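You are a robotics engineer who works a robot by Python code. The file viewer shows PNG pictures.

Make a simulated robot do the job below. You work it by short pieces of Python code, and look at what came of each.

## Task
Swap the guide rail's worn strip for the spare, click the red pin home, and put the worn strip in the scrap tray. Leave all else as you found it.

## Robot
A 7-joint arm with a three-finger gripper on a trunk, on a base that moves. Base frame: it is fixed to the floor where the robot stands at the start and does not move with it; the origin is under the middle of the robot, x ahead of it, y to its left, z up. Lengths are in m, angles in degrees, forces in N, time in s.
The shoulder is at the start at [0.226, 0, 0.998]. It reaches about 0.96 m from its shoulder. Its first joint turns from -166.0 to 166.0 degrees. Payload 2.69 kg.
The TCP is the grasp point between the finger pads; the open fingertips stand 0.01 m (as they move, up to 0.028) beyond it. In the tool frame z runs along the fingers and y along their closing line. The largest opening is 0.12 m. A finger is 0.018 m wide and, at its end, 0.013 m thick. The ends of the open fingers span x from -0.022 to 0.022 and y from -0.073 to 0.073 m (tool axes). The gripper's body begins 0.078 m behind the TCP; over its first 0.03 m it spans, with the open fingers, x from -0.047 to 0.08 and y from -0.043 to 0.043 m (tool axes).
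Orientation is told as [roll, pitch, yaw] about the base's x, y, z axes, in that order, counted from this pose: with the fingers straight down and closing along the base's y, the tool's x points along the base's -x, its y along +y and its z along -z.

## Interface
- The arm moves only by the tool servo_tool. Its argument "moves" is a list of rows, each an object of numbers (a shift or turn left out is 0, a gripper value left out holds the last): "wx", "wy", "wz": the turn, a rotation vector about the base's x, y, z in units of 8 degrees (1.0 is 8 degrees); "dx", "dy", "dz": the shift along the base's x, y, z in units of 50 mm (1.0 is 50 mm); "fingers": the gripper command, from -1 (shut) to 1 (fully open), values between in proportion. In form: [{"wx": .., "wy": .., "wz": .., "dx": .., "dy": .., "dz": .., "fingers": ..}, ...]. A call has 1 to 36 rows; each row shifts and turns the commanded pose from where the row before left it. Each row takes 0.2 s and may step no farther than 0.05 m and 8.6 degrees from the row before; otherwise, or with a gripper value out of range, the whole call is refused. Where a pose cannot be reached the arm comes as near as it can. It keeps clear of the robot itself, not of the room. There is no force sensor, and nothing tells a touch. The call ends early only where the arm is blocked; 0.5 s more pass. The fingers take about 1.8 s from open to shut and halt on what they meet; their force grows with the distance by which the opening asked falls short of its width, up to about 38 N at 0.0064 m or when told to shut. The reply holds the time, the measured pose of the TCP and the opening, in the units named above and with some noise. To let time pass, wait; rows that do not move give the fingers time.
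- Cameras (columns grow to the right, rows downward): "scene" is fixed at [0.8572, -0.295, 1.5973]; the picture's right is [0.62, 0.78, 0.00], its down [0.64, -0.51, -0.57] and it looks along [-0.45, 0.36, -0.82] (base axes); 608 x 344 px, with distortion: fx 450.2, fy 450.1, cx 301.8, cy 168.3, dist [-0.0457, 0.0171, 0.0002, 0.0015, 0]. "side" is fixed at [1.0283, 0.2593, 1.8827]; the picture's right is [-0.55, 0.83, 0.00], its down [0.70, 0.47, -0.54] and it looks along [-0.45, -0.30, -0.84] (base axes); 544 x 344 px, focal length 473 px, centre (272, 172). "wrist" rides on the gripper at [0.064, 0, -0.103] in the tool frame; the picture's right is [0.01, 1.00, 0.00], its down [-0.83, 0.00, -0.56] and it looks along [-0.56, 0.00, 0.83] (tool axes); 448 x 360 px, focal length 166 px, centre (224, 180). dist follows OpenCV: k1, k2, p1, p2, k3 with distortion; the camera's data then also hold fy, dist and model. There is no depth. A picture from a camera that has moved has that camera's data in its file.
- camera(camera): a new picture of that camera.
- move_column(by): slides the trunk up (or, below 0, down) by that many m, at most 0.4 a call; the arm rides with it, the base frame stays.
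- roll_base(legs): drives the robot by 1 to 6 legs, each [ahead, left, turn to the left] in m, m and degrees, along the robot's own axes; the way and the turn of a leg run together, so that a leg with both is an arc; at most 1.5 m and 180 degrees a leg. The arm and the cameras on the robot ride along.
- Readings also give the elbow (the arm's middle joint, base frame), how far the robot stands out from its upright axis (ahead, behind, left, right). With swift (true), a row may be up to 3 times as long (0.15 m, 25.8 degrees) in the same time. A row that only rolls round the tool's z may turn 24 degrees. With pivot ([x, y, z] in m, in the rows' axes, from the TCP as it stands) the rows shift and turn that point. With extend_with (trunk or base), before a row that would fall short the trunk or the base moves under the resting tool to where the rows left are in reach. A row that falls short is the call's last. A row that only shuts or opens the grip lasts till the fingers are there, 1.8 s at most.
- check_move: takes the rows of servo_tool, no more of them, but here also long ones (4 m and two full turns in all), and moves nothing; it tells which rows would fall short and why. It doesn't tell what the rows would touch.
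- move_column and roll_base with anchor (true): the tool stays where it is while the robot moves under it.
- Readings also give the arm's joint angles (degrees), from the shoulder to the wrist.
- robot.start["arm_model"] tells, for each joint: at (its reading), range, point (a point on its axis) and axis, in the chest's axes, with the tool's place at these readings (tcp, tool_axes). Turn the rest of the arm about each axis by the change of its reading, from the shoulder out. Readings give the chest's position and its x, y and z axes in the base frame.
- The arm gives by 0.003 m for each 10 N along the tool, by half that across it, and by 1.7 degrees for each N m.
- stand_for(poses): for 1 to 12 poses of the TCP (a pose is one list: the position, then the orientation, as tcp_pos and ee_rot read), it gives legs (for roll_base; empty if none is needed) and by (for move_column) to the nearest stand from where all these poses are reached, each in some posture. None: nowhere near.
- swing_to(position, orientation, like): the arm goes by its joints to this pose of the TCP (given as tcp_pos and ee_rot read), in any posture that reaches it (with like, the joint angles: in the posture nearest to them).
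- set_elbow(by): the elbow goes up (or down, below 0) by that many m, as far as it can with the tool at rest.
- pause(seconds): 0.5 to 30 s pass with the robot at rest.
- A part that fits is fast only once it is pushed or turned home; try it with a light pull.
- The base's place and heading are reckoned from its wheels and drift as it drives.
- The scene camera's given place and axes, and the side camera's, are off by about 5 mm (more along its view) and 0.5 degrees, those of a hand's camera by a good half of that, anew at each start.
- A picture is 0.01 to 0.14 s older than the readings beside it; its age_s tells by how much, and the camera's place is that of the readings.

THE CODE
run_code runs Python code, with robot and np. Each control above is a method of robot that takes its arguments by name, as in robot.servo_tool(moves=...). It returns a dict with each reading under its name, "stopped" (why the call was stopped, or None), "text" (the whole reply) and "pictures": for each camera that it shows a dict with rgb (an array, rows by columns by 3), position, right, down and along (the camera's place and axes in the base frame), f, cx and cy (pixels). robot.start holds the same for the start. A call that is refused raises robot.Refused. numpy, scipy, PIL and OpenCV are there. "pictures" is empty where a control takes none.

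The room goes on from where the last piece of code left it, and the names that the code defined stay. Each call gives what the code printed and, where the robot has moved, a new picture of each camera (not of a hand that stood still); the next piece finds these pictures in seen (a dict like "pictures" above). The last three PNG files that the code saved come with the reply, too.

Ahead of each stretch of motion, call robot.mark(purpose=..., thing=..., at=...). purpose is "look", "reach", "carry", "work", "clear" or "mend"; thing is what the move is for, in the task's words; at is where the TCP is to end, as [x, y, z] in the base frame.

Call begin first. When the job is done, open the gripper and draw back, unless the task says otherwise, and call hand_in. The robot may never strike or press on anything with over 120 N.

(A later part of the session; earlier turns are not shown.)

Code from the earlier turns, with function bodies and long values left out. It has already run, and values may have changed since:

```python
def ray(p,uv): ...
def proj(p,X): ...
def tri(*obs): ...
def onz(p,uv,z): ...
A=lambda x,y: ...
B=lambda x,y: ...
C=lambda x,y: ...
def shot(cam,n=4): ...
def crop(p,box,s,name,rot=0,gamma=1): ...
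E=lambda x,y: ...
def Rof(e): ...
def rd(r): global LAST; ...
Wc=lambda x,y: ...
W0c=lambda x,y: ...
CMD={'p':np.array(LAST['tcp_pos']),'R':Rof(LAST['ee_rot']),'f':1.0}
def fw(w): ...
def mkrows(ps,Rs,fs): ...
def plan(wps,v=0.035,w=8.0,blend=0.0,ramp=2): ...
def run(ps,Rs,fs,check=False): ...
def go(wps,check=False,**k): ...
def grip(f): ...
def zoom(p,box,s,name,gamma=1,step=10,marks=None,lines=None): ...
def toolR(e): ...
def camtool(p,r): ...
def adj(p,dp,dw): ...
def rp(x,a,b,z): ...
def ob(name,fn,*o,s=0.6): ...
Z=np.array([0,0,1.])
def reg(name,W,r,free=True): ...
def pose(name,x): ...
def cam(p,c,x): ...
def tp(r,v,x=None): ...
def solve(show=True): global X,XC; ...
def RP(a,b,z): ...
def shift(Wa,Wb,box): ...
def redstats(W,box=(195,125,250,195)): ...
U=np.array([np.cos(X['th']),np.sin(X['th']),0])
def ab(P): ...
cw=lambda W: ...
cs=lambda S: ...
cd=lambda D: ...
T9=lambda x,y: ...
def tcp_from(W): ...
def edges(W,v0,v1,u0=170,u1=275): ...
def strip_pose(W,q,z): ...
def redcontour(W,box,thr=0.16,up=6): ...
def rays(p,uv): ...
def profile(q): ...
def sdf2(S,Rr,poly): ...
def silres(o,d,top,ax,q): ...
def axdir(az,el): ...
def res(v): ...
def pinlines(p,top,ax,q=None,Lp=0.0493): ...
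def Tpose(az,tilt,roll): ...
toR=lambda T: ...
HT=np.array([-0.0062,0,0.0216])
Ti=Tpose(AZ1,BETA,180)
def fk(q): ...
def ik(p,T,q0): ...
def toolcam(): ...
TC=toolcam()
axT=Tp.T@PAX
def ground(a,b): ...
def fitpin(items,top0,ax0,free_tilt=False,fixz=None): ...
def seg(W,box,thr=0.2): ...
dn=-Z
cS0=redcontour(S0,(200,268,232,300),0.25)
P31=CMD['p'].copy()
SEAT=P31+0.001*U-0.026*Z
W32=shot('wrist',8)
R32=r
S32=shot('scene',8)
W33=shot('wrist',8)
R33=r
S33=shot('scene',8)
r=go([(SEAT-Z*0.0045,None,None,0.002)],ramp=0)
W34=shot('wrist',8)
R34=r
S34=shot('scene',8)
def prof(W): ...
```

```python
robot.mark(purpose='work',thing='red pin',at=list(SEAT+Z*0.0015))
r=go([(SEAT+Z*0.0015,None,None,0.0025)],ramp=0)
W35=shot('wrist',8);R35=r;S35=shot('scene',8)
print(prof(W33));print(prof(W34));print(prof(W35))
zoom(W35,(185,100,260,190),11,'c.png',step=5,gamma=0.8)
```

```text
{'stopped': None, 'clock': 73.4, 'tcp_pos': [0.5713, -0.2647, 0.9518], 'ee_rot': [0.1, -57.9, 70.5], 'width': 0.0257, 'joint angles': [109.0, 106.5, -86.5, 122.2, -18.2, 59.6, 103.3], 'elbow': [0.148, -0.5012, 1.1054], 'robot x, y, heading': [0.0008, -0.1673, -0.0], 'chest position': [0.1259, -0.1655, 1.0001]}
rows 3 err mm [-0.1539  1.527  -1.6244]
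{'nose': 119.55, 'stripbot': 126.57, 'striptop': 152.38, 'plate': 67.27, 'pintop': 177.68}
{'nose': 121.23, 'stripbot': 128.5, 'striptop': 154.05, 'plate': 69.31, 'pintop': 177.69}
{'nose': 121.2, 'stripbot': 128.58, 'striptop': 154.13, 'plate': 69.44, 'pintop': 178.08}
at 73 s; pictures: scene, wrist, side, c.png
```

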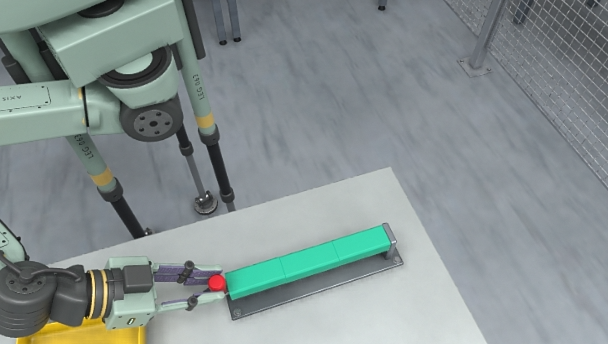

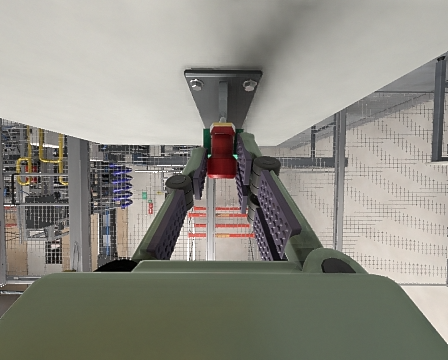

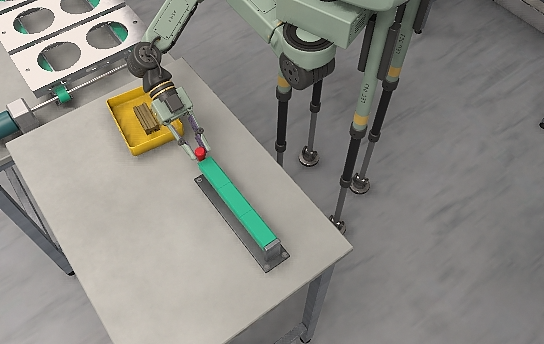

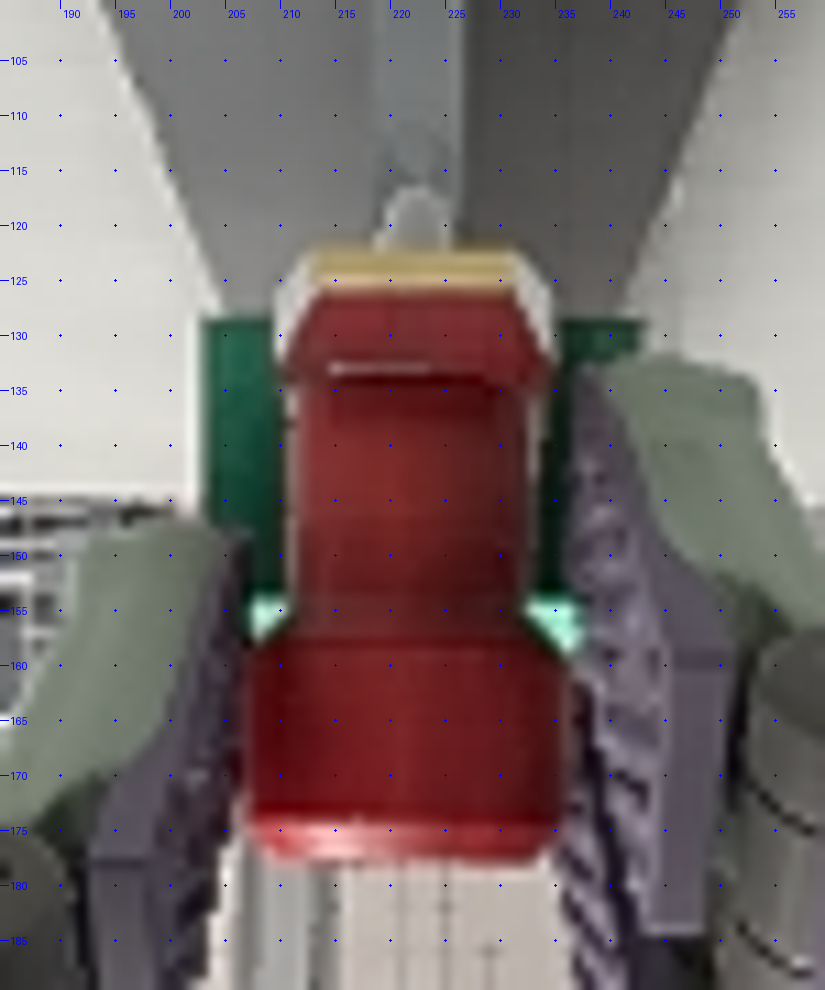

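```python
END=SEAT-Ti[:,2]*0.08+Z*0.075
robot.mark(purpose='clear',thing='red pin',at=list(END))
rows=mkrows([SEAT-Z*0.0005],[CMD['R']],[-1])+[dict(fingers=fw(0.05))]
r=robot.servo_tool(moves=rows);CMD.update(p=SEAT-Z*0.0005,f=fw(0.05));rd(r)
W36=shot('wrist',6);print(prof(W36))
r=go([(SEAT-Ti[:,2]*0.045+Z*0.008,None,fw(0.07),0.022),(END,None,1.0,0.03)],blend=0.6)
W37=shot('wrist',6);S37=shot('scene',10);D37=shot('side',10)
zoom(S37,(190,210,420,330),5.5,'a.png',marks=cS0)
zoom(W36,(185,100,260,190),9,'b.png',step=5,gamma=0.8)
zoom(D37,(90,70,310,290),5,'c.png',step=1000)
a_=redcontour(S37,(200,268,232,300),0.25);b_=redcontour(D37,(190,142,210,165),0.25)
v,f=fitpin([(cs(S37),a_),(cd(D37),b_)],RP(0,0,0.9535),dn);print('pin top now (orig -0.16,0.14,952.9):',ab(v[:3])*1000)
```

```text
{'stopped': None, 'clock': 74.3, 'tcp_pos': [0.5719, -0.2661, 0.952], 'ee_rot': [0.1, -57.8, 70.5], 'width': 0.0504, 'joint angles': [108.9, 106.5, -86.6, 122.3, -18.3, 59.5, 103.3], 'elbow': [0.1488, -0.5007, 1.1052], 'robot x, y, heading': [0.0008, -0.1673, -0.0], 'chest position': [0.1258, -0.1656, 1.0003]}
{'nose': 121.34, 'stripbot': 129.57, 'striptop': 154.48, 'plate': 70.45, 'pintop': 178.88}
{'stopped': None, 'clock': 76.4, 'tcp_pos': [0.5513, -0.3286, 1.0696], 'ee_rot': [-0.4, -57.7, 70.8], 'width': 0.1202, 'joint angles': [112.6, 109.7, -73.5, 108.2, -11.7, 77.9, 108.1], 'elbow': [0.129, -0.4894, 1.1265], 'robot x, y, heading': [0.0008, -0.1673, -0.0], 'chest position': [0.1271, -0.1664, 0.9987]}
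rows 9 err mm [2.4255 1.601  0.2787]
pin top now (orig -0.16,0.14,952.9): [ -0.0448   0.6648 953.2026]
at 76 s; pictures: scene, wrist, side, a.png, b.png, c.png
```

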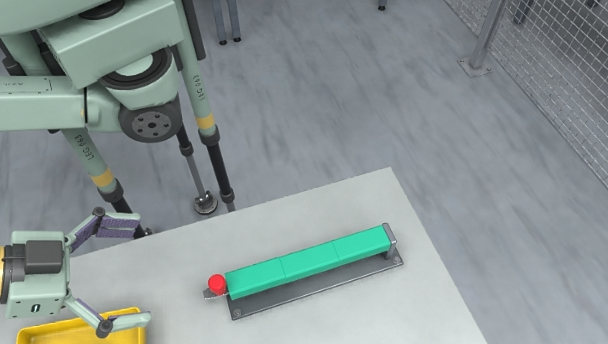

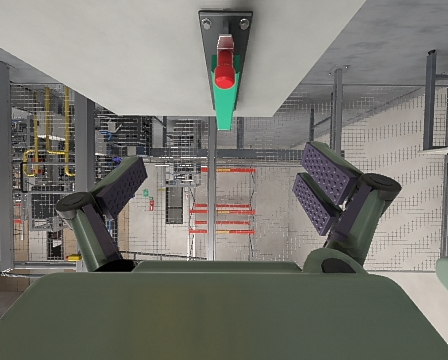

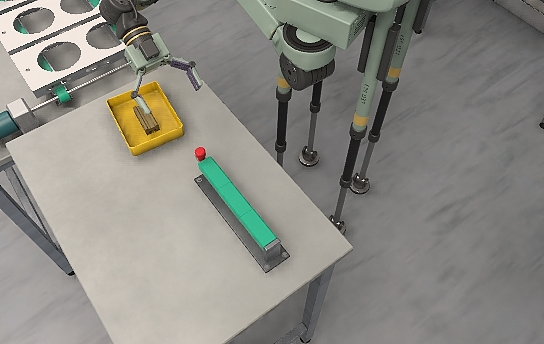

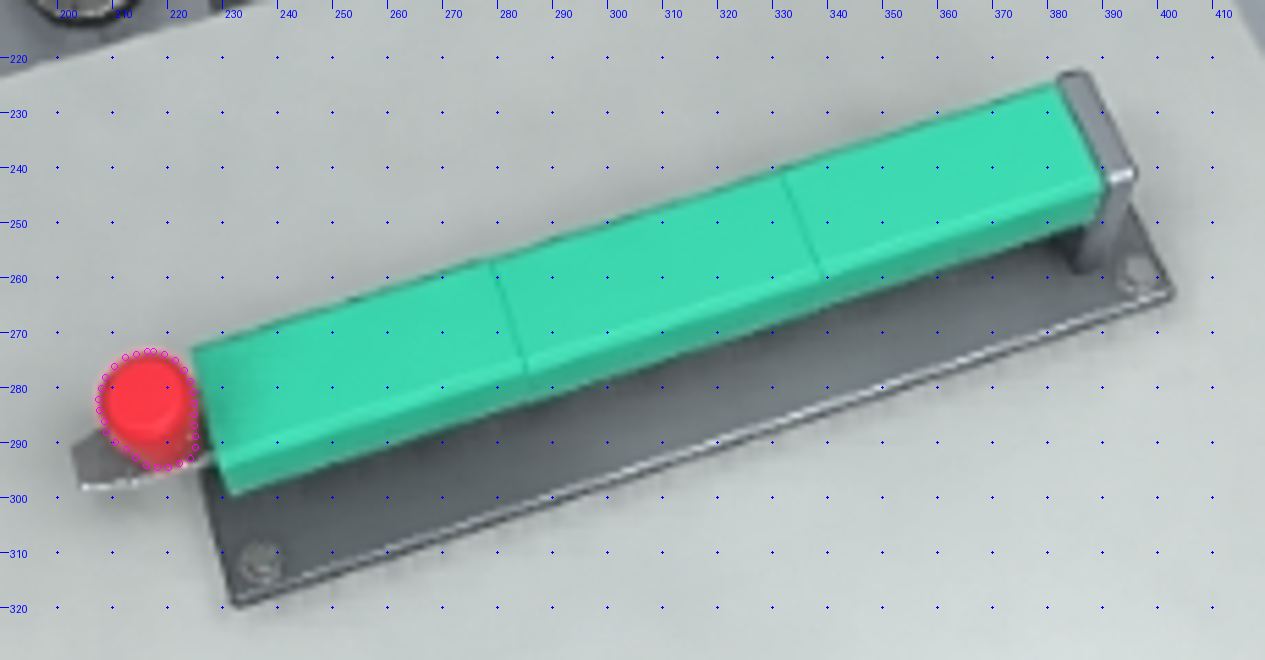

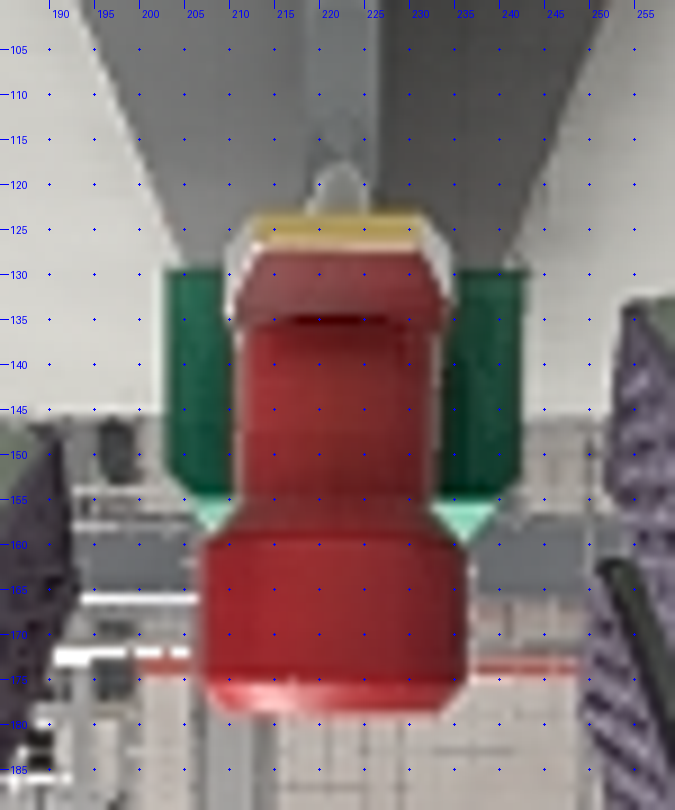

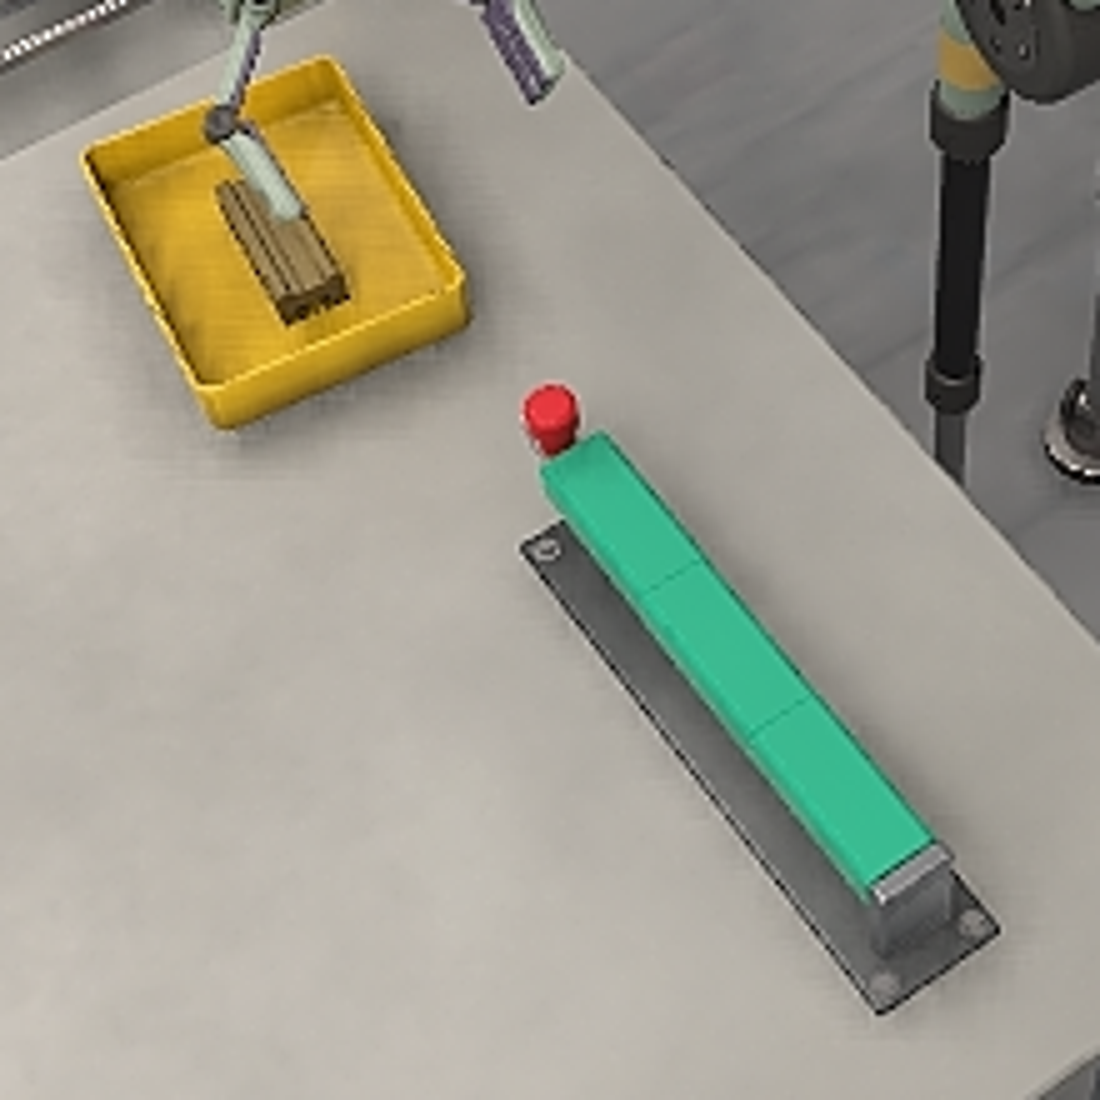

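Request:
hand_in()

```text
Handed in.
```

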